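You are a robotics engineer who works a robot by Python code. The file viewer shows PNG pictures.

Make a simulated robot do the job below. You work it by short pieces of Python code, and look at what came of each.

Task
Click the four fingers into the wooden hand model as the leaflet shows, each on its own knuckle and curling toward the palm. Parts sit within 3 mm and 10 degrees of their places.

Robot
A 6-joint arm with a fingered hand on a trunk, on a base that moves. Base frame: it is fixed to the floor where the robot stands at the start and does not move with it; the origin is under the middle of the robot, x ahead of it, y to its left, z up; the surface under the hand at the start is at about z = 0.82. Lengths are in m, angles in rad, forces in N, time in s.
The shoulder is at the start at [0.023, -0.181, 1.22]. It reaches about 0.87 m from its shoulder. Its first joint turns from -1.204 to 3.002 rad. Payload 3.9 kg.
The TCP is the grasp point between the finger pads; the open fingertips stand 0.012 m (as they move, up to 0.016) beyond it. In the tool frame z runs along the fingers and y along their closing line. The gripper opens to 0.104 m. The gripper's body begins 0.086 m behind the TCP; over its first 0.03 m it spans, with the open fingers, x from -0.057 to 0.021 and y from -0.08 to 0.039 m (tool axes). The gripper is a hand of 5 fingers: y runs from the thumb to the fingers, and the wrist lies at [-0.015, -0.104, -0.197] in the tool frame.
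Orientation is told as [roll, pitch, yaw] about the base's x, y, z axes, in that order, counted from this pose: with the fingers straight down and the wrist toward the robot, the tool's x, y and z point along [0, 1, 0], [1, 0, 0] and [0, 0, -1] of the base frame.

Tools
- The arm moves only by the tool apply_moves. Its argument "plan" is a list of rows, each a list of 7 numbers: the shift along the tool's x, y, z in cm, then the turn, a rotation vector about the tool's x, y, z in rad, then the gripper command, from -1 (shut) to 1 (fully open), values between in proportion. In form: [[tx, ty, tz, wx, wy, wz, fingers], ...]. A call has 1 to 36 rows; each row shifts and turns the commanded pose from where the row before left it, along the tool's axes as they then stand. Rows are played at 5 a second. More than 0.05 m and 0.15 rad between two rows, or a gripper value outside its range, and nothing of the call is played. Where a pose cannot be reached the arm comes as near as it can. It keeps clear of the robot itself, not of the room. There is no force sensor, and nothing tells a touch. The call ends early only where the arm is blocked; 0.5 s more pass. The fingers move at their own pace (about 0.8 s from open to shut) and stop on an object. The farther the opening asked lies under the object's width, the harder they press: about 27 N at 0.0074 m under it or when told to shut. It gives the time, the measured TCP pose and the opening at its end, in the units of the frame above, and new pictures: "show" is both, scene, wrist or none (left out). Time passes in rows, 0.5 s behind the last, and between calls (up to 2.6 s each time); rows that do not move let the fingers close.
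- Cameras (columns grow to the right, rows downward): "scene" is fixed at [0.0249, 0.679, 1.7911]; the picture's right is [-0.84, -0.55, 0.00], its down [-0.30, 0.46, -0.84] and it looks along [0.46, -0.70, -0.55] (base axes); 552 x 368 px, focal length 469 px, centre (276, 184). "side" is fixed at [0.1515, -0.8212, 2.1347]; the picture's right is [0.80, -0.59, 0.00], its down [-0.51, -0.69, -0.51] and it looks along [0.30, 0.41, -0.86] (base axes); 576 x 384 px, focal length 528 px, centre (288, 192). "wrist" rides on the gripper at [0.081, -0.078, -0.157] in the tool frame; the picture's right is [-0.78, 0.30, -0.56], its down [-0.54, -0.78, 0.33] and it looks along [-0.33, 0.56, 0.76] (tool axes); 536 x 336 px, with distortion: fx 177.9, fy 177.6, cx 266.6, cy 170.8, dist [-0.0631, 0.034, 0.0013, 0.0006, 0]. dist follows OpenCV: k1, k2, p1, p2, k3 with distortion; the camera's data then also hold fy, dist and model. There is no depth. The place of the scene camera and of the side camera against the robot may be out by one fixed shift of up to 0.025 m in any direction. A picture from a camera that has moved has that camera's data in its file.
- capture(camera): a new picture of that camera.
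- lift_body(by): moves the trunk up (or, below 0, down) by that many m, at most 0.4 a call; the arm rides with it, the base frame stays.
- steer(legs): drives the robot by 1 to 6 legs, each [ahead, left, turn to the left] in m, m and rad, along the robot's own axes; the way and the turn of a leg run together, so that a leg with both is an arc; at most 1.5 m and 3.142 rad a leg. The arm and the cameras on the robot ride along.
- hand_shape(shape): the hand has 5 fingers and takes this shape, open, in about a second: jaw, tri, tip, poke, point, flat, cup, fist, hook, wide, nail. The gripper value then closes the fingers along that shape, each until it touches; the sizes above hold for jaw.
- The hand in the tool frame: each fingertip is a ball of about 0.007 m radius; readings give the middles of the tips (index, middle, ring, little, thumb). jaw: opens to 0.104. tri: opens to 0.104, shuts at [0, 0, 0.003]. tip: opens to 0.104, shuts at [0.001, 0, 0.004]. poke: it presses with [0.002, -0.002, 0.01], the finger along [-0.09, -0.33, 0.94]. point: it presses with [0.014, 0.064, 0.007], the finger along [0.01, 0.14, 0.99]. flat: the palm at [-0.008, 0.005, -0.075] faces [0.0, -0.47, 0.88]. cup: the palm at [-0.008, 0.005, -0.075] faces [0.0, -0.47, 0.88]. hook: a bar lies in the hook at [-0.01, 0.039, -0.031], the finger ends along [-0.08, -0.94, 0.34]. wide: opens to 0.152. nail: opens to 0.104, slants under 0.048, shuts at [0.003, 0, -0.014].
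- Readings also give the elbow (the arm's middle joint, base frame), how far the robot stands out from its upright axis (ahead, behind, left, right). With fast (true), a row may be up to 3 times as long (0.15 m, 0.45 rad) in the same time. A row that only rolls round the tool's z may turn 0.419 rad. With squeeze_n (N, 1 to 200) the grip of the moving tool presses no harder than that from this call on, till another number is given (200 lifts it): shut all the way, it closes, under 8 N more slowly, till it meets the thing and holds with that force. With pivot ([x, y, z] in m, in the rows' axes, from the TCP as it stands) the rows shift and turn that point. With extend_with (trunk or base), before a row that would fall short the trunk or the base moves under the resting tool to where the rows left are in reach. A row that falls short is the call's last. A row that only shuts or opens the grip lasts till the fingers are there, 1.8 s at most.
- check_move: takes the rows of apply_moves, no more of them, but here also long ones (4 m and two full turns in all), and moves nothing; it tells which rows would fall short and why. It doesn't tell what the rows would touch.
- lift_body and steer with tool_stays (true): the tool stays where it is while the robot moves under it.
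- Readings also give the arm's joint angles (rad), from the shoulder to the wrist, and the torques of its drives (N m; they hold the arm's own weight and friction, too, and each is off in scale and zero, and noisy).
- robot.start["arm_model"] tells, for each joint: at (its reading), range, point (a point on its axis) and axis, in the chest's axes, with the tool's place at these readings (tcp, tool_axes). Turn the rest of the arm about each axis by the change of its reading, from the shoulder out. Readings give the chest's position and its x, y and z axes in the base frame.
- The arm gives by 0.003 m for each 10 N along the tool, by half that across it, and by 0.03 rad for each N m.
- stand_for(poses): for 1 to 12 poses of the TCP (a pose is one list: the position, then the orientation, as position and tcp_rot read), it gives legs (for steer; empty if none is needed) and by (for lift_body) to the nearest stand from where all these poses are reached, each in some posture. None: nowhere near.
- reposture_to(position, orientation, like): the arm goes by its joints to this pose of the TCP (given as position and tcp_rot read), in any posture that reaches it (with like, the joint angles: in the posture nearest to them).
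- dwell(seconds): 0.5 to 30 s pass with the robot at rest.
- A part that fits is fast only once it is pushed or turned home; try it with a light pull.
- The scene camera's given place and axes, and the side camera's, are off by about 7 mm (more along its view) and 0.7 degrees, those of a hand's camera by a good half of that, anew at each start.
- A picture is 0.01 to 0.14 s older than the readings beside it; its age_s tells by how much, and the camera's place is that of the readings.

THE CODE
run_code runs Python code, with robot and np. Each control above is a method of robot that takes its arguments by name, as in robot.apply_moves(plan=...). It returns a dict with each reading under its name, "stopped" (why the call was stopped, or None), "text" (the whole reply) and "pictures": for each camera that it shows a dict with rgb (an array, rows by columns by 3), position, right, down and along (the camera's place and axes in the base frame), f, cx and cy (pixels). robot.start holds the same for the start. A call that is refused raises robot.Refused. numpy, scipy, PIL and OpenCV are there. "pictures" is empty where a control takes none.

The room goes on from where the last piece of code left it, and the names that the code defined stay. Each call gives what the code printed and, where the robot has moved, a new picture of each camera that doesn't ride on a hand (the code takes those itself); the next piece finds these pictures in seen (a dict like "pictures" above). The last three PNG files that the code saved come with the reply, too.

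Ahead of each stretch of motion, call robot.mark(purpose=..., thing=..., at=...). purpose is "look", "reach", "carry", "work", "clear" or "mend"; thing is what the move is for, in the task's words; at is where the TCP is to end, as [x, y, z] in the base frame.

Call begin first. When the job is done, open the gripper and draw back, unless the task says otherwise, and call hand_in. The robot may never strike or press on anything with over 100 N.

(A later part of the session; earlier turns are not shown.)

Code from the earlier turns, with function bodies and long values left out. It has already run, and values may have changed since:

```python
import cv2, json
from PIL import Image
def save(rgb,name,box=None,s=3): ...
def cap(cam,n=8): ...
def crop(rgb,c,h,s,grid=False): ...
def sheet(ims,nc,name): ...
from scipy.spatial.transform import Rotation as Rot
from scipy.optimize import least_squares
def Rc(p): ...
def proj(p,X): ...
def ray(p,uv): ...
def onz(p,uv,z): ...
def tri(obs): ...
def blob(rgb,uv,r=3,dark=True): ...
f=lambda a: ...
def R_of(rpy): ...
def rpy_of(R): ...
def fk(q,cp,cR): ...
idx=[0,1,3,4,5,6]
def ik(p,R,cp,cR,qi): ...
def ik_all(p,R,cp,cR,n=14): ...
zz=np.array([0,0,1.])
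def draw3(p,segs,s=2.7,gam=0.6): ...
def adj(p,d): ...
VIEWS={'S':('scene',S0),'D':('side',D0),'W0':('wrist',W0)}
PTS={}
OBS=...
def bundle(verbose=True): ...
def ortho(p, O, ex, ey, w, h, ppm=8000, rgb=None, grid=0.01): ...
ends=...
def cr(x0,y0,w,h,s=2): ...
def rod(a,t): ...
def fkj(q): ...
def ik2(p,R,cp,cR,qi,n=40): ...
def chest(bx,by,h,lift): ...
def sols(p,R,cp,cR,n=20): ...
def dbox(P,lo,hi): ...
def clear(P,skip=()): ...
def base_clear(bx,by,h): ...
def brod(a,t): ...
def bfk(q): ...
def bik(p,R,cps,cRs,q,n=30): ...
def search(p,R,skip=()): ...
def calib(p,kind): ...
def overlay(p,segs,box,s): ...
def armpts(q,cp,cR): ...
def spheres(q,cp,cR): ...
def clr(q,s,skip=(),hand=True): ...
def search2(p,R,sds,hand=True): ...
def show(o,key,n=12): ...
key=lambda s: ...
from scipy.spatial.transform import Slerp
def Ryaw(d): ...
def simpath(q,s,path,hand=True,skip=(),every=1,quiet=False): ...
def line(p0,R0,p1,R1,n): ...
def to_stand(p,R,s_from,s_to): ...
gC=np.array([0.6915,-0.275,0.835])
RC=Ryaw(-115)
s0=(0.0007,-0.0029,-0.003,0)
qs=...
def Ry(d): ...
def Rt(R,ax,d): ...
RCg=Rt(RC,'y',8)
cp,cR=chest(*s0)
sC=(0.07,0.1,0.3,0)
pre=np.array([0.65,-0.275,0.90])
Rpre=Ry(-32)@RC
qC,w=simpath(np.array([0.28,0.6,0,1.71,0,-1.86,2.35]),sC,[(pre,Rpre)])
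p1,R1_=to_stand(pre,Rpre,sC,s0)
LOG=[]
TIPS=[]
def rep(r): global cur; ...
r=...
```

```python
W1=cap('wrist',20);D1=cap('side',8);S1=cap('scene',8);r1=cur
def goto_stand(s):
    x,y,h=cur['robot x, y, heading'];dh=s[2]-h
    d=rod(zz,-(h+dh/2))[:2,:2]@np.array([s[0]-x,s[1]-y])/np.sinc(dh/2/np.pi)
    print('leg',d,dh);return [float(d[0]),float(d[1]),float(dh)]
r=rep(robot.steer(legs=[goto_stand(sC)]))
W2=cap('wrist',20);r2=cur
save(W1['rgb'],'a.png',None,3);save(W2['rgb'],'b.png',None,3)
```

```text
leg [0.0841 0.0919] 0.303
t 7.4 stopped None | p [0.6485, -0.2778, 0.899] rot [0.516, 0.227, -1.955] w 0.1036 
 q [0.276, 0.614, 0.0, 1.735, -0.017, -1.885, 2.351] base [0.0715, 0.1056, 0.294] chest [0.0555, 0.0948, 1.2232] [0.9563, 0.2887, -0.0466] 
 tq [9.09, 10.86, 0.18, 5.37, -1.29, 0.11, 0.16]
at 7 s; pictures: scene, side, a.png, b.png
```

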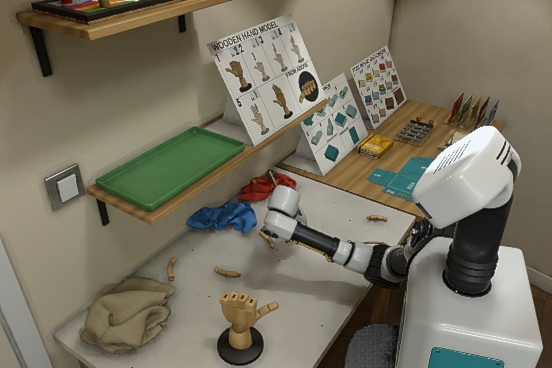

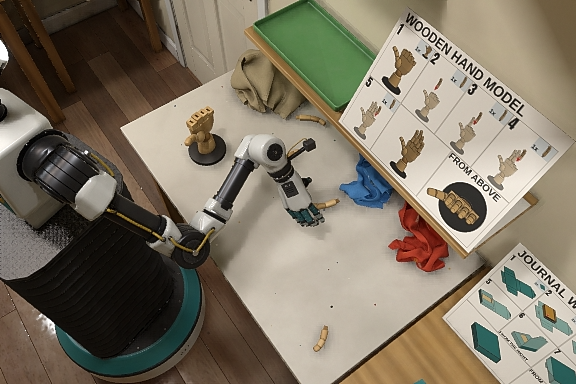

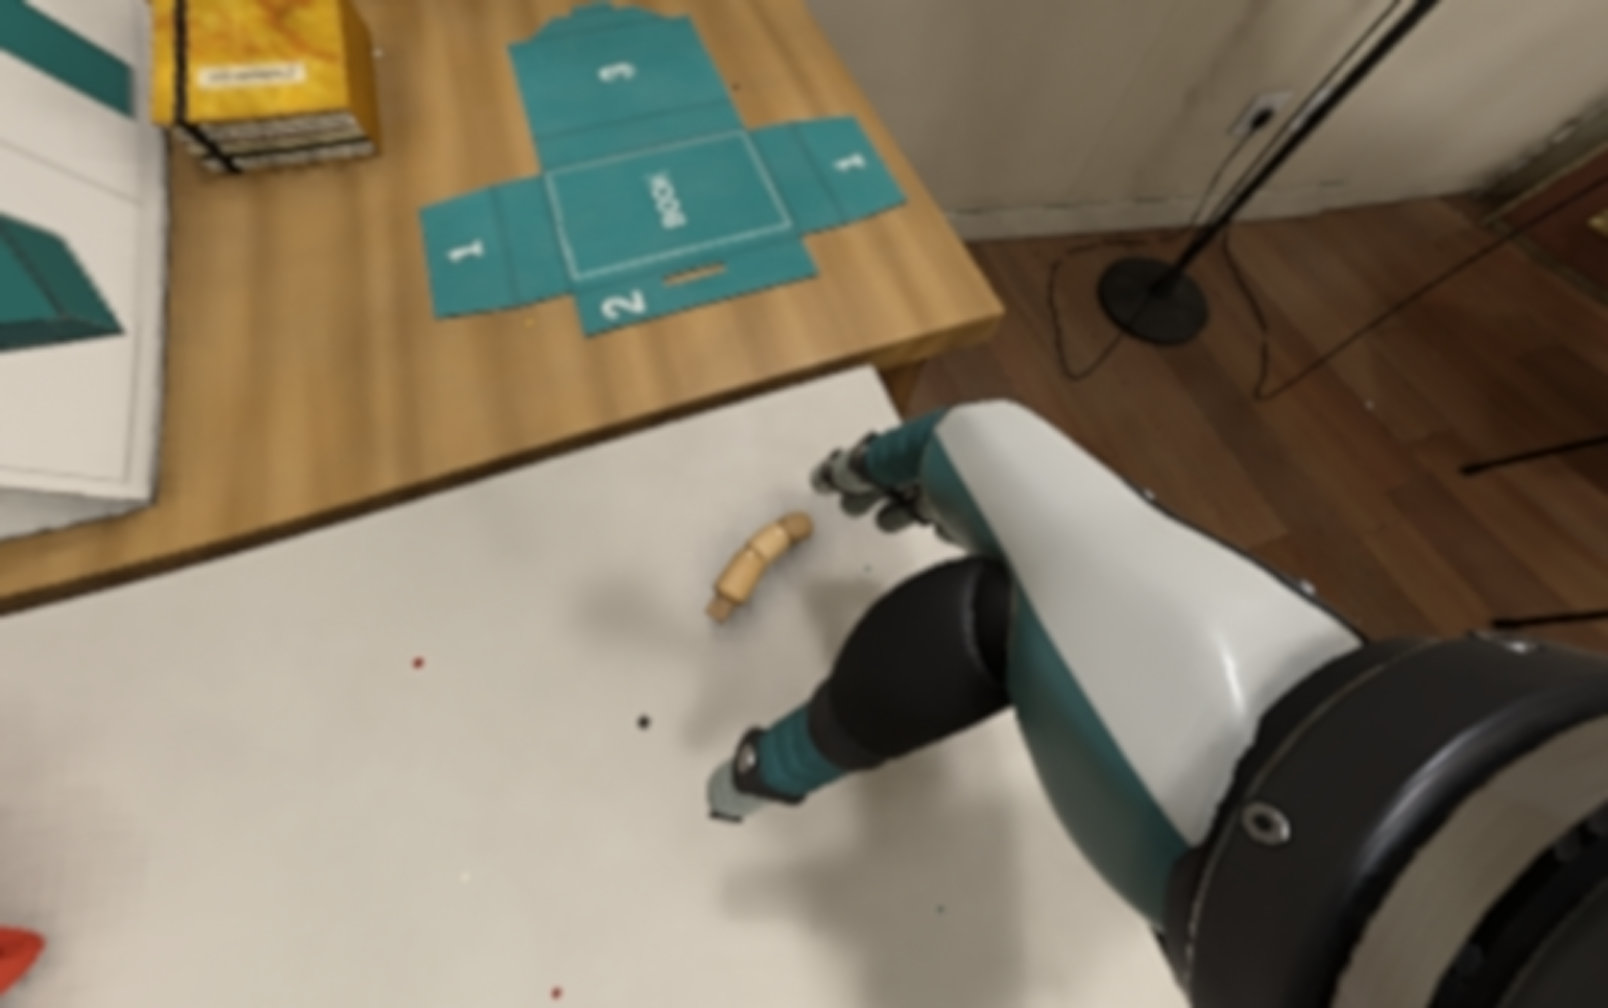

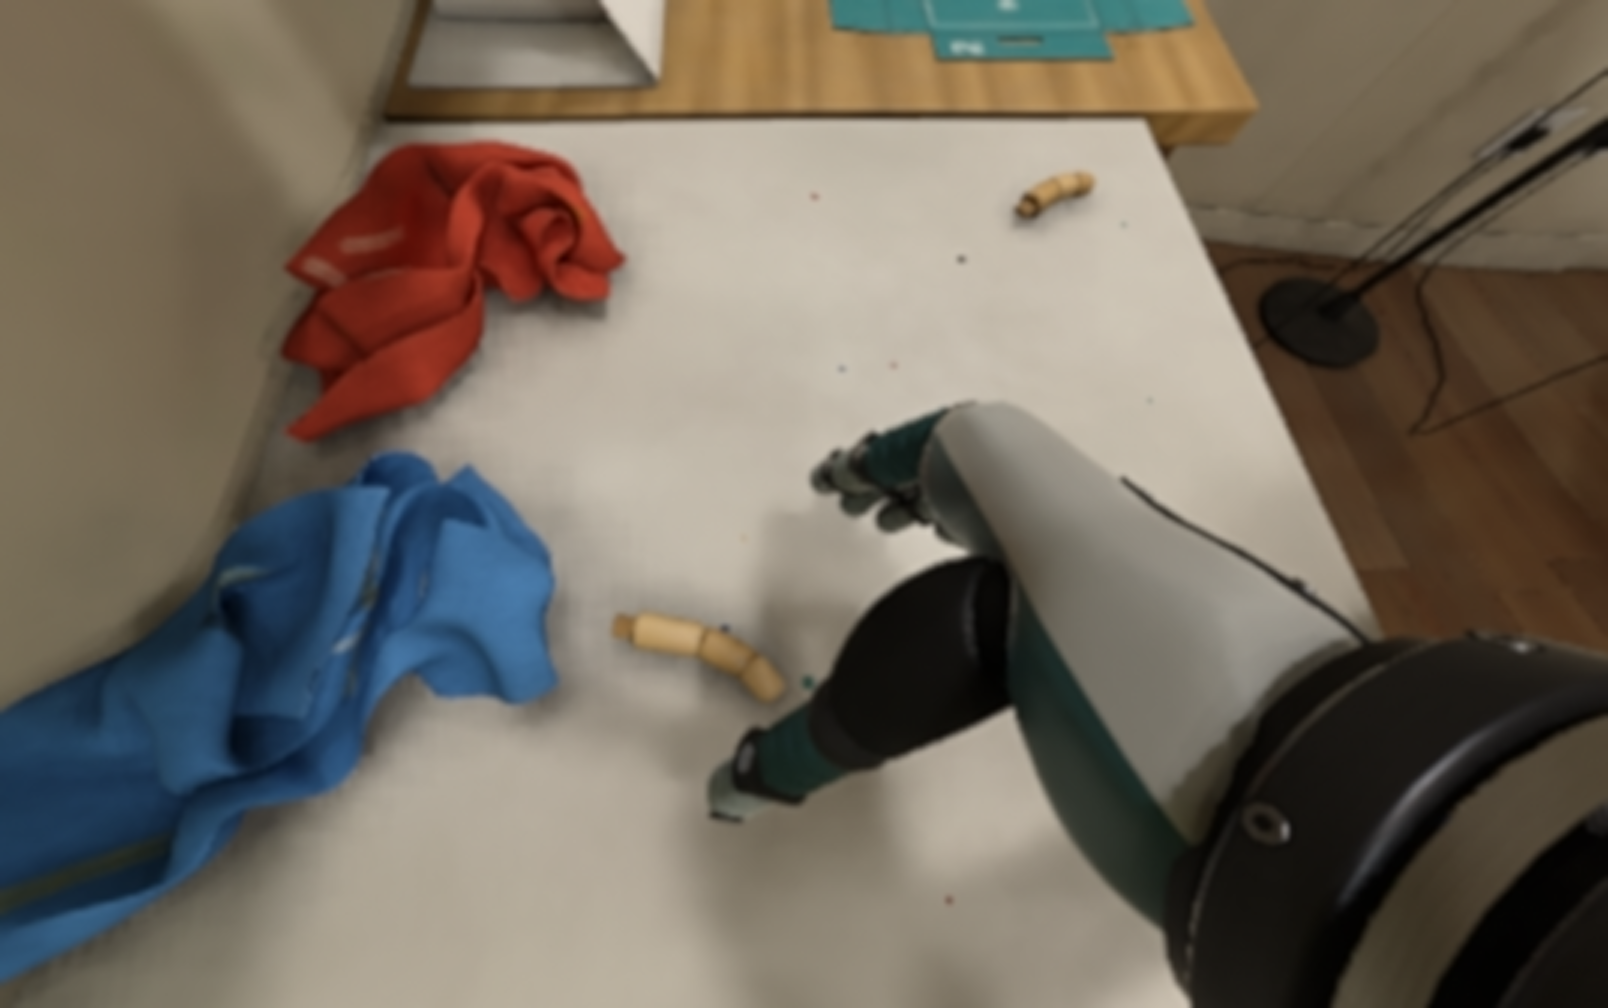

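```python
def addview(name,p,pts=None,r=3,minc=8,sig=0.25,maxd=5):
    VIEWS[name]=('wrist',p);q=calib(p,'wrist');global OBS
    OBS=[o for o in OBS if o[0]!=name]
    for n in (pts or [n for n in PTS if n[0]=='c']):
        X=PTS[n][0];c=Rc(q)@(X-q['position'])
        if c[2]<0.05 or np.hypot(c[0],c[1])/c[2]>1.8: continue
        uv=proj(q,X)[0]
        if not(7<uv[0]<529 and 7<uv[1]<329): continue
        rr=r if np.linalg.norm(c)>0.25 else r+1
        u,m=blob(p['rgb'],uv,rr,n not in('c9',))
        if u is None: continue
        x0,y0=np.round(u).astype(int);pa=p['rgb'][max(y0-rr-2,0):y0+rr+3,max(x0-rr-2,0):x0+rr+3].astype(float).mean(2)
        edge=np.r_[pa[0],pa[-1],pa[:,0],pa[:,-1]]
        ok=m>minc and np.linalg.norm(u-uv)<maxd and edge.std()<max(4,0.2*m) and edge.mean()>100
        print('  ',n,uv.round(1),(u-uv).round(1),round(m),'ok' if ok else '')
        if ok: OBS.append((name,n,u,sig))
print('W1');addview('W1',W1,[f'c{i}' for i in(10,11,12,13,14,15)])
print('W2');addview('W2',W2,[f'c{i}' for i in(6,7,10,11,12,13,14,15)])
B=bundle()
```

```text
W1
   c12 [216.2 241.4] [-2.1 -1.1] 127 ok
   c13 [141.3 221.4] [-2.3 -0.9] 85 ok
   c14 [314.4 302.7] [-1.4 -0. ] 20 ok
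   c15 [289.7 190. ] [-1. -1.] 15 
W2
   c6 [293.1 255. ] [-2.1 -1.4] 36 
   c7 [269.7 228.4] [-1.3 -1.9] 32 
   c10 [280.7 123.7] [-0.6 -1.2] 27 ok
   c11 [298.3 122.7] [-0.9 -1.4] 20 ok
   c12 [320.8  87.4] [-0.8 -1.4] 63 ok
   c13 [271.9  66.1] [-0.9 -1. ] 35 ok
   c14 [383.6 134.1] [-0.7 -1. ] 17 ok
   c15 [374.7  75.4] [-0.6 -0.9] 18 ok
cost 7.516616375401821 170 zt 0.8213565889739867 shift [0.0105 0.0032 0.0121]
{'scene': array([-0.0012, -0.001 ,  0.0051,  0.001 , -0.0024,  0.0089]), 'side': array([-0.0015, -0.001 , -0.0025, -0.0022,  0.0004,  0.0028]), 'wrist': array([ 0.0005,  0.0016,  0.0029, -0.0002,  0.0006,  0.0024])}
S 17 rms 0.07 [] 
D 20 rms 0.08 [] 
W0 11 rms 0.15 [] [ 0.      0.     -0.      0.0002  0.      0.0001]
W1 3 rms 0.0 [] [ 0.      0.      0.0001 -0.0001  0.      0.0002]
W2 6 rms 0.05 [] [-0.     -0.     -0.     -0.0002  0.     -0.    ]
at 7 s; pictures: none, as the robot has not moved
```

```python
for n,uv in(('c6',(291,253.6)),('c7',(268.4,226.5))): OBS.append(('W2',n,blob(W2['rgb'],uv,3)[0],0.3))
OBS.append(('W1','c15',blob(W1['rgb'],(288.7,189),3)[0],0.3))
B=bundle();V=B['V'];zt=B['zt']
def sharp(rgb,sig=1.1,it=12):
    im=(rgb.astype(np.float32)/255)+0.02;e=im.copy()
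    for i in range(it): e=e*cv2.GaussianBlur(im/cv2.GaussianBlur(e,(0,0),sig),(0,0),sig)
    return np.clip((e-0.02)*255,0,255).astype(np.uint8)
ims=[]
for k,v in(('C','W2'),('D','W1')):
    a,b=ends[k];a=onz(V['D'],a,zt+0.008);b=onz(V['D'],b,zt+0.008);ex=(b-a)/np.linalg.norm(b-a);ey=np.cross(zz,ex)
    ims.append(ortho(V[v],(a+b)/2,ex,ey,0.11,0.05,12000,rgb=sharp(V[v]['rgb'])));print(k,(a+b)/2,ex,V[v]['position'])
sheet(ims,1,'a.png')
sheet([crop(sharp(W2['rgb']),(350,65),20,16),crop(sharp(W1['rgb']),(245,195),20,16)],2,'b.png')
```

```text
cost 11.540028659189383 176 zt 0.8213041803730092 shift [0.0107 0.0038 0.0125]
{'scene': array([-0.0024, -0.0016,  0.0053,  0.0013, -0.0036,  0.0077]), 'side': array([-0.0023, -0.    , -0.0027, -0.0023, -0.0007,  0.0011]), 'wrist': array([0.0009, 0.0012, 0.0031, 0.0008, 0.0008, 0.0019])}
S 17 rms 0.09 [] 
D 20 rms 0.09 [] 
W0 11 rms 0.16 [] [ 0.     -0.     -0.0001  0.0005 -0.0002 -0.0007]
W1 4 rms 0.1 [] [-0.0001  0.0001  0.0002  0.      0.0002  0.0002]
W2 8 rms 0.14 [] [ 0.0001 -0.     -0.0001 -0.0004  0.      0.0007]
C [ 0.696  -0.2708  0.8293] [-0.8972  0.4415  0.    ] [ 0.6543 -0.2411  1.0854]
D [ 0.4438 -0.5712  0.8293] [-0.8703 -0.4925  0.    ] [ 0.4582 -0.5004  1.0855]
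at 7 s; pictures: a.png, b.png
```

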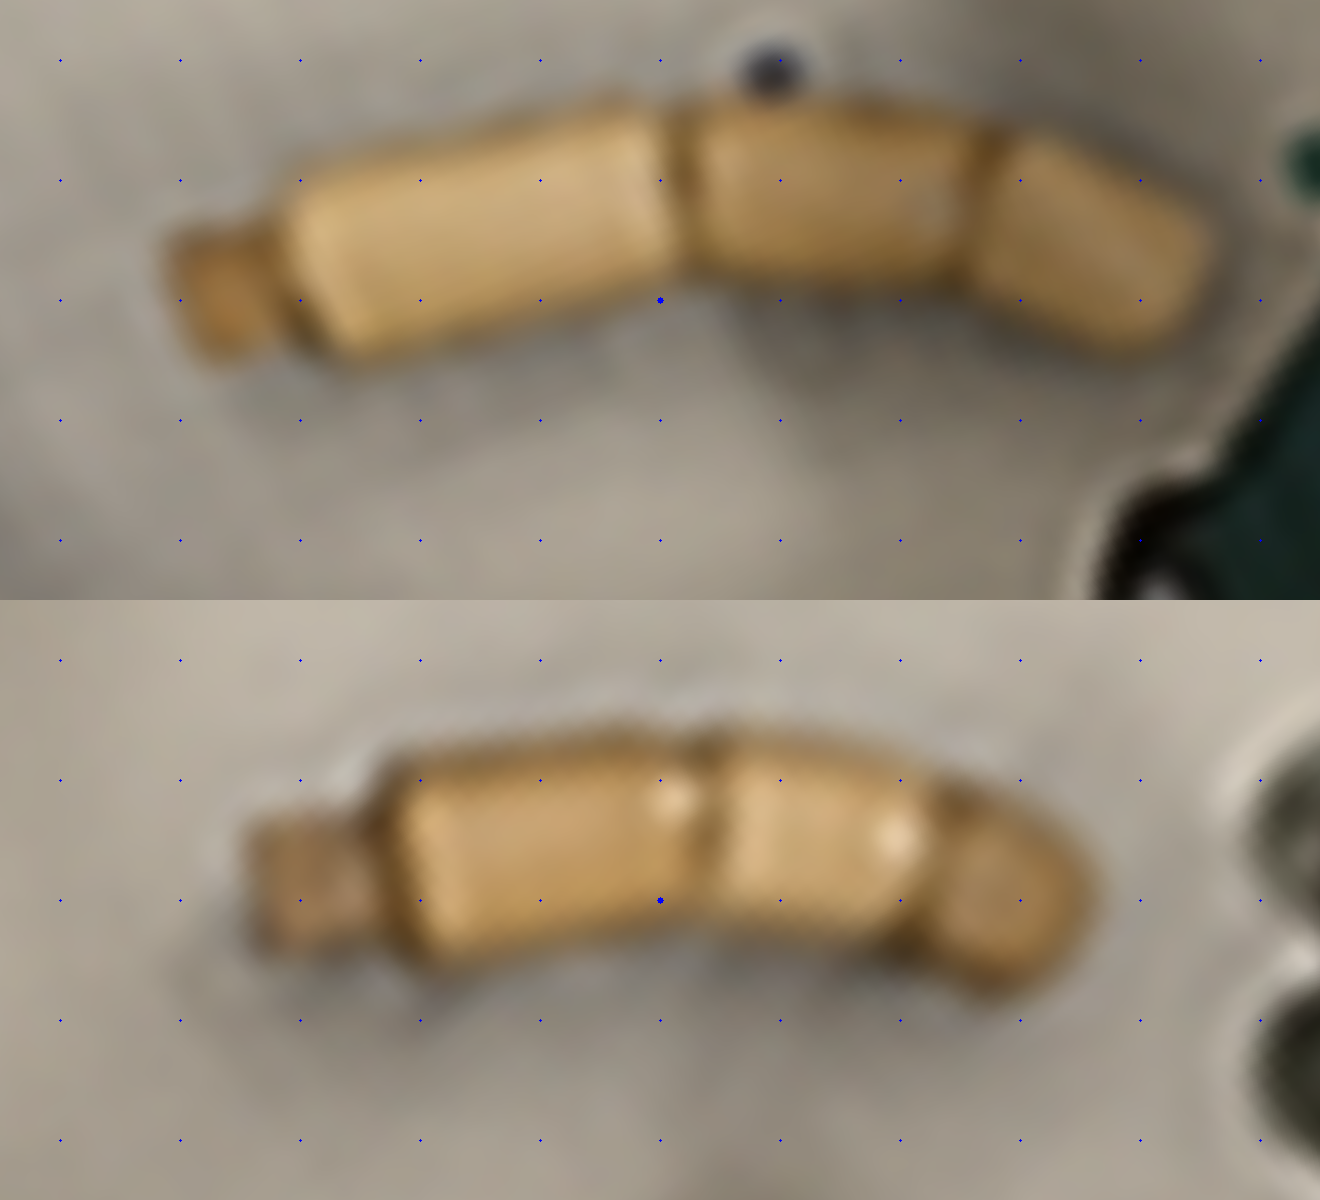

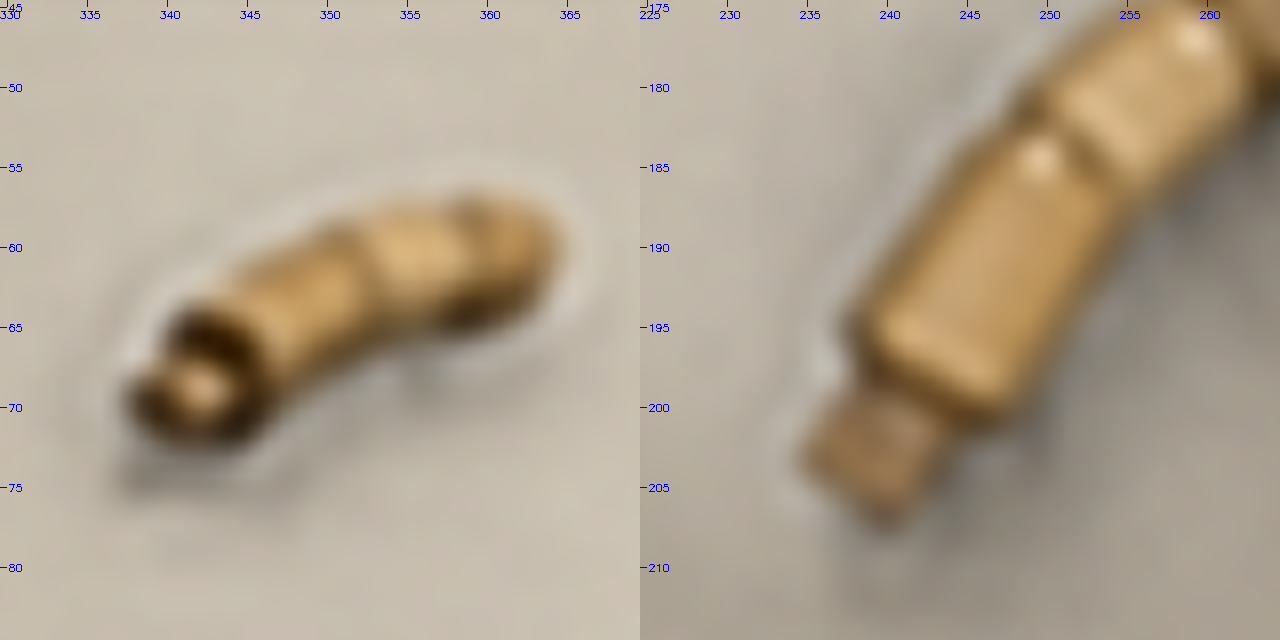

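```python
from scipy.special import erf
SH=dict(hc=0.0084,hn=0.008,b1=0.30,b2=0.30,tap=0.94,tl=0.010,tw=0.0055,tt=0.0028,ex=2.6,f1=0.42,f2=0.31,rr=0.004)
def fparts(L,sh,nth=20):
    # finger frame: x=a (along first segment from its base), y=c (curl), z=n
    th=np.linspace(0,2*np.pi,nth,endpoint=False);cs=np.sign(np.cos(th))*np.abs(np.cos(th))**(2/sh['ex']);sn=np.sign(np.sin(th))*np.abs(np.sin(th))**(2/sh['ex'])
    parts=[np.array([[x,y,z] for x in(-sh['tl'],0.001) for y in(-sh['tw'],sh['tw']) for z in(-sh['tt'],sh['tt'])])]
    o=np.zeros(3);ang=0;J=[o]
    for i,fr in enumerate((sh['f1'],sh['f2'],1-sh['f1']-sh['f2'])):
        l=L*fr;k=sh['tap']**i;R=rod(zz,ang)
        prof=[(0,0.85),(0.0015,1),(l-0.002,sh['tap']**.5),(l,0.8)] if i<2 else [(0,0.85),(0.0015,1),(l-sh['rr']*1.5,sh['tap']**.5),(l-sh['rr']*0.5,0.82),(l,0.5)]
        parts.append(np.concatenate([np.c_[np.full(nth,x),cs*sh['hc']*k*s,sn*sh['hn']*k*s] for x,s in prof])@R.T+o)
        o=o+R[:,0]*l;J.append(o);ang+=sh['b1'] if i==0 else sh['b2']
    return parts,np.array(J)
def hull_sd(uv,G):
    h=uv[cv2.convexHull((uv*256).astype(np.int32),returnPoints=False).ravel()]
    e=np.roll(h,-1,0)-h;ln=np.linalg.norm(e,axis=1);ok=ln>1e-3;h=h[ok];e=e[ok]/ln[ok,None];nr=np.c_[e[:,1],-e[:,0]]
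    if ((h.mean(0)-h)*nr).sum()>0: nr=-nr
    return (G@nr.T-(h*nr).sum(1)).max(1)
def fsd(p,parts,O,R,G): return np.min([hull_sd(proj(p,O+v@R.T),G) for v in parts],0)
def lyingR(yaw): return np.array([[np.cos(yaw),np.sin(yaw),0],[np.sin(yaw),-np.cos(yaw),0],[0,0,-1]]).T
def woodmask(p,parts,O,R,m=4):
    uv=proj(p,O+np.concatenate(parts)@R.T);x0,y0=np.maximum(np.floor(uv.min(0)-m-3).astype(int),0);x1,y1=np.minimum(np.ceil(uv.max(0)+m+3).astype(int),[p['rgb'].shape[1],p['rgb'].shape[0]])
    yy,xx=np.mgrid[y0:y1,x0:x1];G=np.c_[xx.ravel(),yy.ravel()].astype(float);sd=fsd(p,parts,O,R,G).reshape(xx.shape)
    im=p['rgb'][y0:y1,x0:x1].astype(float);ch=(im[...,0]-im[...,2])/im.sum(2)
    bgm=(sd>2.5)&(np.abs(ch-np.median(ch[sd>2.5]))<0.03);core=sd<-1.0
    t=np.median(im[bgm]/im[bgm].sum(1)[:,None],0);w=np.median(im[core]/im[core].sum(1)[:,None],0)
    ab=im@np.linalg.pinv(np.c_[w,t]).T
    nc=lambda v,k,s:cv2.GaussianBlur(v*k,(0,0),s)/(cv2.GaussianBlur(k*1.,(0,0),s)+1e-9)
    al=np.clip(ab[...,0],0,None)/np.maximum(nc(ab[...,0],sd<-0.7,1.5),40);be=np.clip(ab[...,1],0,None)/np.maximum(nc(ab[...,1],bgm&(sd<5),2.0),60)
    M=al/(al+be+1e-6);use=(sd<m)&(im.sum(2)>120)|(sd<0)
    return G[use.ravel()],M[use]
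def fouts(L,sh,O,R,p,col=(0,0,255)):
    out=[]
    for v in fparts(L,sh)[0]:
        X=O+v@R.T;h=cv2.convexHull((proj(p,X)*256).astype(np.int32),returnPoints=False).ravel();out.append((X[np.r_[h,h[0]]],col))
    return out
def fzoom(p,L,O,R,size=520,extra=[],shp=True,pad=8):
    uv=proj(p,O+np.concatenate(fparts(L,SH)[0])@R.T);c=(uv.min(0)+uv.max(0))/2;h=int((uv.max(0)-uv.min(0)).max()/2+pad)
    return zoom(p,c,h,size,fouts(L,SH,O,R,p)+extra,shp)
def zoom(p,c,h,size=520,segs=[],shp=True):
    c=np.round(c);s=size/(2*h);x0,y0=c[0]-h,c[1]-h
    rgb=sharp(p['rgb']) if (shp and 'dist' in p) else p['rgb']
    im=cv2.warpAffine(rgb,np.array([[s,0,-s*x0],[0,s,-s*y0]],float),(size,size),flags=cv2.INTER_CUBIC)
    for sg in segs:
        pts,col=sg[:2];pts=np.atleast_2d(pts);uv=(proj(p,pts)-[x0,y0])*s
        if len(sg)>2:
            for X,u in zip(pts,uv): cv2.circle(im,tuple(int(v) for v in u.round()),max(1,int(round(sg[2]*p['f']/np.linalg.norm(X-p['position'])*s))),col,1,cv2.LINE_AA)
        else: cv2.polylines(im,[(uv*16).round().astype(np.int32)],False,col,1,cv2.LINE_AA,4)
    st_=5 if h<=22 else (10 if h<=60 else 20)
    for k in range(int(np.ceil(x0/st_))*st_,int(x0+2*h),st_): X=int((k-x0)*s);cv2.line(im,(X,0),(X,6),(255,0,0),1);cv2.putText(im,str(k),(X-10,18),0,0.35,(255,0,0),1)
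    for k in range(int(np.ceil(y0/st_))*st_,int(y0+2*h),st_): X=int((k-y0)*s);cv2.line(im,(0,X),(6,X),(255,0,0),1);cv2.putText(im,str(k),(8,X+4),0,0.35,(255,0,0),1)
    return im
FG={}
for k,L in(('A',0.089),('B',0.077),('C',0.077),('D',0.061)):
    a,b=ends[k];a=onz(V['D'],a,zt+0.008);b=onz(V['D'],b,zt+0.008);yaw=np.arctan2(*(b-a)[1::-1])+0.22
    FG[k]=np.r_[a[:2]+0.01*np.array([np.cos(yaw),np.sin(yaw)]),yaw,L]
use={'A':['D','S','W0'],'B':['D','S','W0'],'C':['W2','D','S','W0'],'D':['W1','W2','D','S','W0']}
PSF={'D':0.55,'S':0.75}
free=['hc','hn','b1','b2','tap','tl','tw','tt','ex']
def fO(g): return np.array([g[0],g[1],zt+0.008]),lyingR(g[2])
def fit_all():
    data={(k,v):woodmask(V[v],fparts(FG[k][3],SH)[0],*fO(FG[k])) for k in use for v in use[k]}
    s0_=np.array([SH[f] for f in free]);pri=np.array([.002,.002,.1,.1,.05,.003,.002,.002,.5])
    def res(x):
        sh=dict(SH);sh.update(zip(free,x[16:]));r=[(x[16:]-s0_)/pri*0.1]
        for i,k in enumerate(use):
            g=x[4*i:4*i+4];parts=fparts(g[3],sh)[0]
            for v in use[k]:
                G,M=data[k,v];r.append(0.5-0.5*erf(fsd(V[v],parts,*fO(g),G)/PSF.get(v,1.15)/1.414)-M)
        return np.concatenate(r)
    r=least_squares(res,np.r_[np.concatenate([FG[k] for k in use]),s0_],x_scale=np.r_[[.001,.001,.02,.001]*4,pri],loss='soft_l1',f_scale=0.2,diff_step=None,max_nfev=15)
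    for i,k in enumerate(use): FG[k]=r.x[4*i:4*i+4]
    SH.update(zip(free,r.x[16:]));print(r.cost,FG,{k:round(float(v),4) for k,v in SH.items()})
fit_all();fit_all()
sheet([fzoom(V[v],FG[k][3],*fO(FG[k]),size=400) for k,v in[('C','W2'),('D','W1'),('D','W2'),('C','W0'),('A','D'),('B','D'),('C','D'),('D','D'),('A','W0'),('B','W0'),('B','S'),('C','S')]],4,'a.png')
```

```text
26.7473581004666 {'A': array([ 0.8257,  0.0229, -0.6865,  0.0887]), 'B': array([ 0.6763, -0.0925,  0.4319,  0.0739]), 'C': array([ 0.722 , -0.2859,  2.9137,  0.0768]), 'D': array([ 0.4653, -0.5616, -2.4595,  0.0595])} {'hc': 0.009, 'hn': 0.0092, 'b1': 0.2943, 'b2': 0.3264, 'tap': 0.9529, 'tl': 0.0103, 'tw': 0.0055, 'tt': 0.0029, 'ex': 2.1547, 'f1': 0.42, 'f2': 0.31, 'rr': 0.004}
27.354500077903104 {'A': array([ 0.8257,  0.0228, -0.6851,  0.0888]), 'B': array([ 0.6763, -0.0924,  0.4337,  0.0737]), 'C': array([ 0.7217, -0.2858,  2.9139,  0.0769]), 'D': array([ 0.4651, -0.5617, -2.4641,  0.0594])} {'hc': 0.0091, 'hn': 0.0095, 'b1': 0.2939, 'b2': 0.3274, 'tap': 0.9538, 'tl': 0.0102, 'tw': 0.0055, 'tt': 0.0029, 'ex': 2.0666, 'f1': 0.42, 'f2': 0.31, 'rr': 0.004}
at 7 s; pictures: a.png
```

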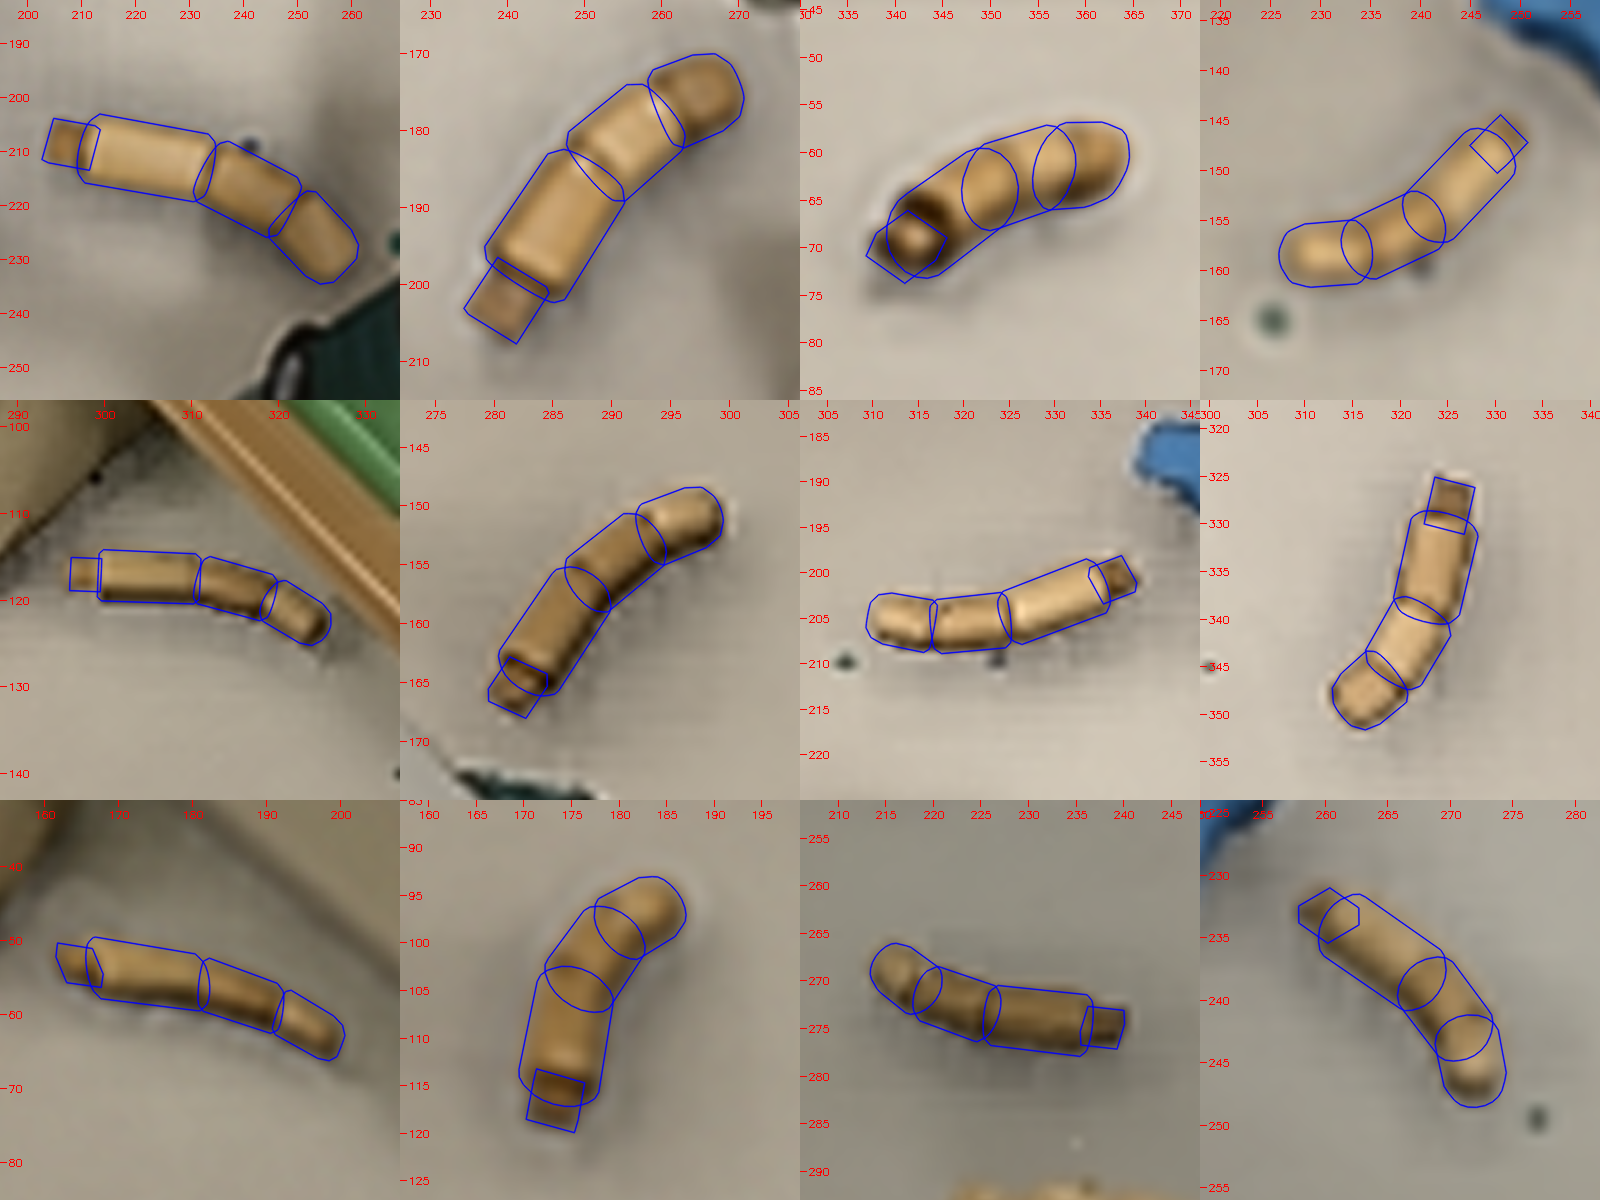

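```python
SH.update(hc=0.0084,hn=0.0084,ex=2.4,rr=0.003,bw=0.4,bs=0.2)
free=['hc','hn','b1','b2','tap','tl','tw','tt','ex','rr','bw','bs']
def fit_all():
    data={(k,v):woodmask(V[v],fparts(FG[k][3],SH)[0],*fO(FG[k])) for k in use for v in use[k]}
    s0_=np.array([SH[f] for f in free]);pri=np.array([.002,.002,.1,.1,.05,.003,.002,.002,.5,.002,.5,.5])
    def res(x):
        sh=dict(SH);sh.update(zip(free,x[16:]));r=[(x[16:]-s0_)/pri*0.1]
        for i,k in enumerate(use):
            g=x[4*i:4*i+4];parts=fparts(g[3],sh)[0]
            for v in use[k]:
                G,M=data[k,v];r.append(0.5-0.5*erf((fsd(V[v],parts,*fO(g),G)-(sh['bw'] if v[0]=='W' else sh['bs']))/PSF.get(v,1.15)/1.414)-M)
        return np.concatenate(r)
    r=least_squares(res,np.r_[np.concatenate([FG[k] for k in use]),s0_],x_scale=np.r_[[.001,.001,.02,.001]*4,pri],loss='soft_l1',f_scale=0.2,max_nfev=15)
    for i,k in enumerate(use): FG[k]=r.x[4*i:4*i+4]
    SH.update(zip(free,r.x[16:]));print(r.cost,FG,{k:round(float(v),4) for k,v in SH.items()})
fit_all();fit_all()
def fit_one(g,views,fixL=False):
    for it in range(2):
        data=[woodmask(p,fparts(g[3],SH)[0],*fO(g)) for p,_ in views];L0=g[3]
        def res(x):
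            parts=fparts(L0 if fixL else x[3],SH)[0]
            return np.concatenate([0.5-0.5*erf((fsd(p,parts,*fO(x),G)-(SH['bw'] if v[0]=='W' else SH['bs']))/PSF.get(v,1.15)/1.414)-M for (p,v),(G,M) in zip(views,data)]+[[(x[3]-L0)*1]])
        g=least_squares(res,g,x_scale=[.001,.001,.02,.001],loss='soft_l1',f_scale=0.2,max_nfev=15).x
    return g
for k in 'BC':
    for v in use[k]: print(k,v,fit_one(FG[k],[(V[v],v)]))
# distance between the joint grooves, seen on the top ridge
ims=[]
for k in 'BC':
    O,R=fO(FG[k])
    for v in('D','S','W0'): ims.append(ortho(V[v],O+R@[0.035,0.006,-0.007],R[:,0],-R[:,1],0.11,0.04,4800,rgb=sharp(V[v]['rgb']) if v[0]=='W' else None))
sheet([ims[i] for i in(0,1,2,3,4,5)],3,'a.png')
```

```text
26.575147955820707 {'A': array([ 0.8258,  0.0227, -0.683 ,  0.0876]), 'B': array([ 0.6768, -0.0923,  0.4343,  0.0724]), 'C': array([ 0.7216, -0.2857,  2.9143,  0.0762]), 'D': array([ 0.4648, -0.5619, -2.4657,  0.0586])} {'hc': 0.0083, 'hn': 0.0082, 'b1': 0.2924, 'b2': 0.321, 'tap': 0.9579, 'tl': 0.01, 'tw': 0.0049, 'tt': 0.0019, 'ex': 2.0111, 'f1': 0.42, 'f2': 0.31, 'rr': 0.0048, 'bw': 0.3947, 'bs': 0.3233}
25.07979858355829 {'A': array([ 0.8258,  0.0227, -0.682 ,  0.0873]), 'B': array([ 0.6768, -0.0922,  0.4347,  0.0722]), 'C': array([ 0.7216, -0.2857,  2.9138,  0.0762]), 'D': array([ 0.4648, -0.562 , -2.4663,  0.0585])} {'hc': 0.0083, 'hn': 0.008, 'b1': 0.2917, 'b2': 0.3196, 'tap': 0.9587, 'tl': 0.0099, 'tw': 0.0049, 'tt': 0.0018, 'ex': 1.9981, 'f1': 0.42, 'f2': 0.31, 'rr': 0.005, 'bw': 0.3813, 'bs': 0.3357}
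B D [ 0.6764 -0.0919  0.4238  0.0732]
B S [ 0.677  -0.0933  0.4479  0.0725]
B W0 [ 0.6774 -0.0918  0.4351  0.0709]
C W2 [ 0.7214 -0.2856  2.911   0.077 ]
C D [ 0.7225 -0.2857  2.9273  0.0749]
C S [ 0.7222 -0.287   2.9096  0.0742]
C W0 [ 0.7221 -0.2856  2.9219  0.0744]
at 7 s; pictures: a.png
```

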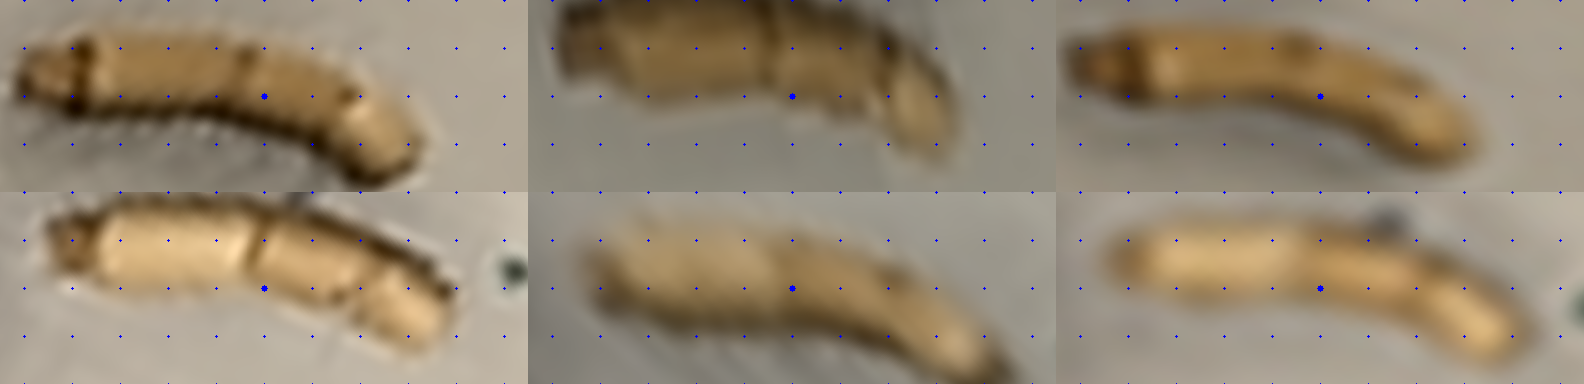

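```python
def pose(r=None):
    r=r or cur;return np.array(r['position']),R_of(r['tcp_rot'])
def gval(w): return float(np.clip(2*w/0.104-1,-1,1))
GR=[1.0]
def spline_path(wps,vmax=0.035,wmax=0.13,ease=True,nmin=1,smooth=0.0):
    # wps: [(p,R,g)], first = start; returns evenly paced poses with soft start and end
    ps=np.array([w[0] for w in wps]);Rs=Rot.from_matrix([w[1] for w in wps]);gs=np.array([w[2] for w in wps],float)
    d=[max(np.linalg.norm(ps[i+1]-ps[i])/vmax,(Rs[i].inv()*Rs[i+1]).magnitude()/wmax,1e-3) for i in range(len(wps)-1)]
    s=np.r_[0,np.cumsum(d)];n=max(nmin,int(np.ceil(s[-1]+(1 if ease and s[-1]>1.5 else 0))))
    wgt=np.ones(n)
    if ease and n>2: wgt[0]=wgt[-1]=0.5
    t=np.minimum(np.cumsum(wgt)/wgt.sum()*s[-1],s[-1]);sl=Slerp(s,Rs)
    P=np.c_[[np.interp(t,s,ps[:,k]) for k in range(3)]].T
    return [(P[i],sl(t[i]).as_matrix(),float(np.interp(t[i],s,gs))) for i in range(n)]
def rows_of(path,p,R):
    rows=[]
    for p2,R2_,g in path:
        rows.append([float(v) for v in np.r_[100*R.T@(p2-p),Rot.from_matrix(R.T@R2_).as_rotvec(),g]]);p,R=p2,R2_
    return rows
def stand(): return tuple(cur['robot x, y, heading'])+(cur['chest position'][2]-1.2224,)
def plan(wps,hand=True,skip=(),start=None,**kw):
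    p,R=start or pose();path=spline_path([(p,R,GR[0])]+[(np.array(w[0],float),w[1],w[2]) for w in wps],**kw)
    q,w=simpath(np.array(cur['joint angles']),stand(),[(a,b) for a,b,_ in path],hand,skip,quiet=True)
    rows=rows_of(path,p,R);print(len(rows),'rows',q[idx].round(2),{k:float(v) for k,v in w.items()})
    return rows,path
def play(rows,path,check=True,**kw):
    if check:
        c=robot.check_move(plan=rows);print('check:',c['text'][:300])
    r=rep(robot.apply_moves(plan=rows,**kw));GR[0]=rows[-1][6];p,R=pose()
    print(' err mm',((p-path[-1][0])*1e3).round(1),'deg',np.degrees(Rot.from_matrix(R@path[-1][1].T).as_rotvec()).round(2));print(' tips',r['fingertips'])
    return r
def grasp_pose(g,a0=None,roll=9,phi=0,lean=0,zoff=0.0):
    O,R=fO(g);a0=g[3]*SH['f1'] if a0 is None else a0
    d=R@rod(zz,np.radians(roll))   # x along the finger, y curl, z down
    T=np.c_[-d[:,0],-d[:,1],d[:,2]];T=Rt(Rt(T,'y',phi),'x',lean)
    c=O+R@[a0,0,0];c[2]=zt+0.0083
    return c+[0,0,zoff]-T@[0,0,0.004],T
FG['C']=fit_one(FG['C'],[(V['W2'],'W2')]);print(FG['C'])
gC,RCg=grasp_pose(FG['C'],phi=8);print(gC,np.degrees(rpy_of(RCg)))
rows,path=plan([(gC+[0,0,0.024],RCg,gval(0.038))])
print(robot.check_move(plan=rows)['text'])
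```

```text
[ 0.7214 -0.2856  2.911   0.077 ]
[ 0.6894 -0.278   0.8336] [   8.        0.     -112.2127]
5 rows [ 0.72  0.42  0.98 -0.33 -1.83  1.94] {'mg': 0.11, 'sv': 0.07, 'e': 0.0, 'shelf': 0.032, 'leaf': 0.035}
every row is in reach
fingertips at the last pose, as now bent (base frame): [[0.673, -0.334, 0.856], [0.657, -0.329, 0.853], [0.641, -0.322, 0.855], [0.626, -0.314, 0.871], [0.712, -0.224, 0.857]]
at 7 s; pictures: scene, side
```

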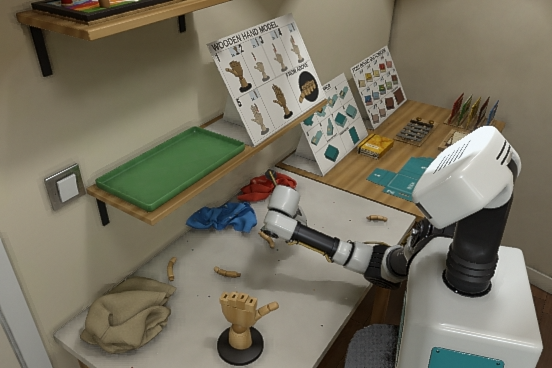

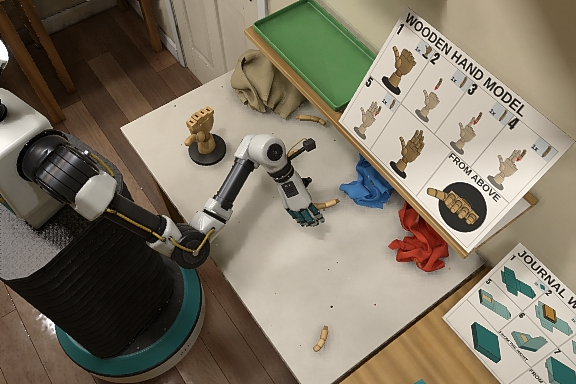

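```python
r=play(rows,path,check=False)
W3=cap('wrist',20);r3=cur
print('W3');addview('W3',W3,[f'c{i}' for i in(6,7,10,11,12,13,14,15,4,2,3,5)])
save(W3['rgb'],'a.png',None,3)
q=calib(W3,'wrist');tp,tR=pose()
Image.fromarray(fzoom(q,FG['C'][3],*fO(FG['C']),size=1000,extra=[(tp+np.array(cur['fingertips'])@tR.T,(255,255,0),0.007)],pad=25)).save('b.png')
```

```text
t 8.9 stopped None | p [0.6883, -0.2787, 0.8587] rot [0.135, 0.0, -1.962] w 0.0392 
 q [0.717, 0.412, 0.0, 1.007, -0.339, -1.859, 1.936] base [0.0714, 0.1055, 0.294] chest [0.0563, 0.0971, 1.2223] [0.9562, 0.2887, -0.0474] 
 tq [14.89, 7.11, -0.04, 5.9, -1.44, -0.01, 0.14]
 err mm [-1.1 -0.7  1.1] deg [ 0.1   0.25 -0.2 ]
 tips [[0.0066, 0.0261, 0.0041], [-0.011, 0.0265, 0.0038], [-0.0269, 0.0271, -0.0001], [-0.0427, 0.0291, -0.012], [0.0001, -0.0286, 0.004]]
W3
   c6 [306.  259.8] [ 0.9 -0.6] 80 ok
   c7 [284.7 229.1] [-4.5 -4.2] 34 
   c10 [291.7 126.1] [0.2 0. ] 20 ok
   c11 [305.8 130.1] [-0.4 -0.4] 15 ok
   c12 [320.9 106.1] [-0.3 -0.5] 39 ok
   c13 [282.2  71.4] [-0.1 -0.4] 29 ok
   c14 [364.  159.4] [ 1.4 -1.9] 12 
   c15 [355.1 112.2] [-0.2 -1.1] 3
at 9 s; pictures: scene, side, a.png, b.png
```

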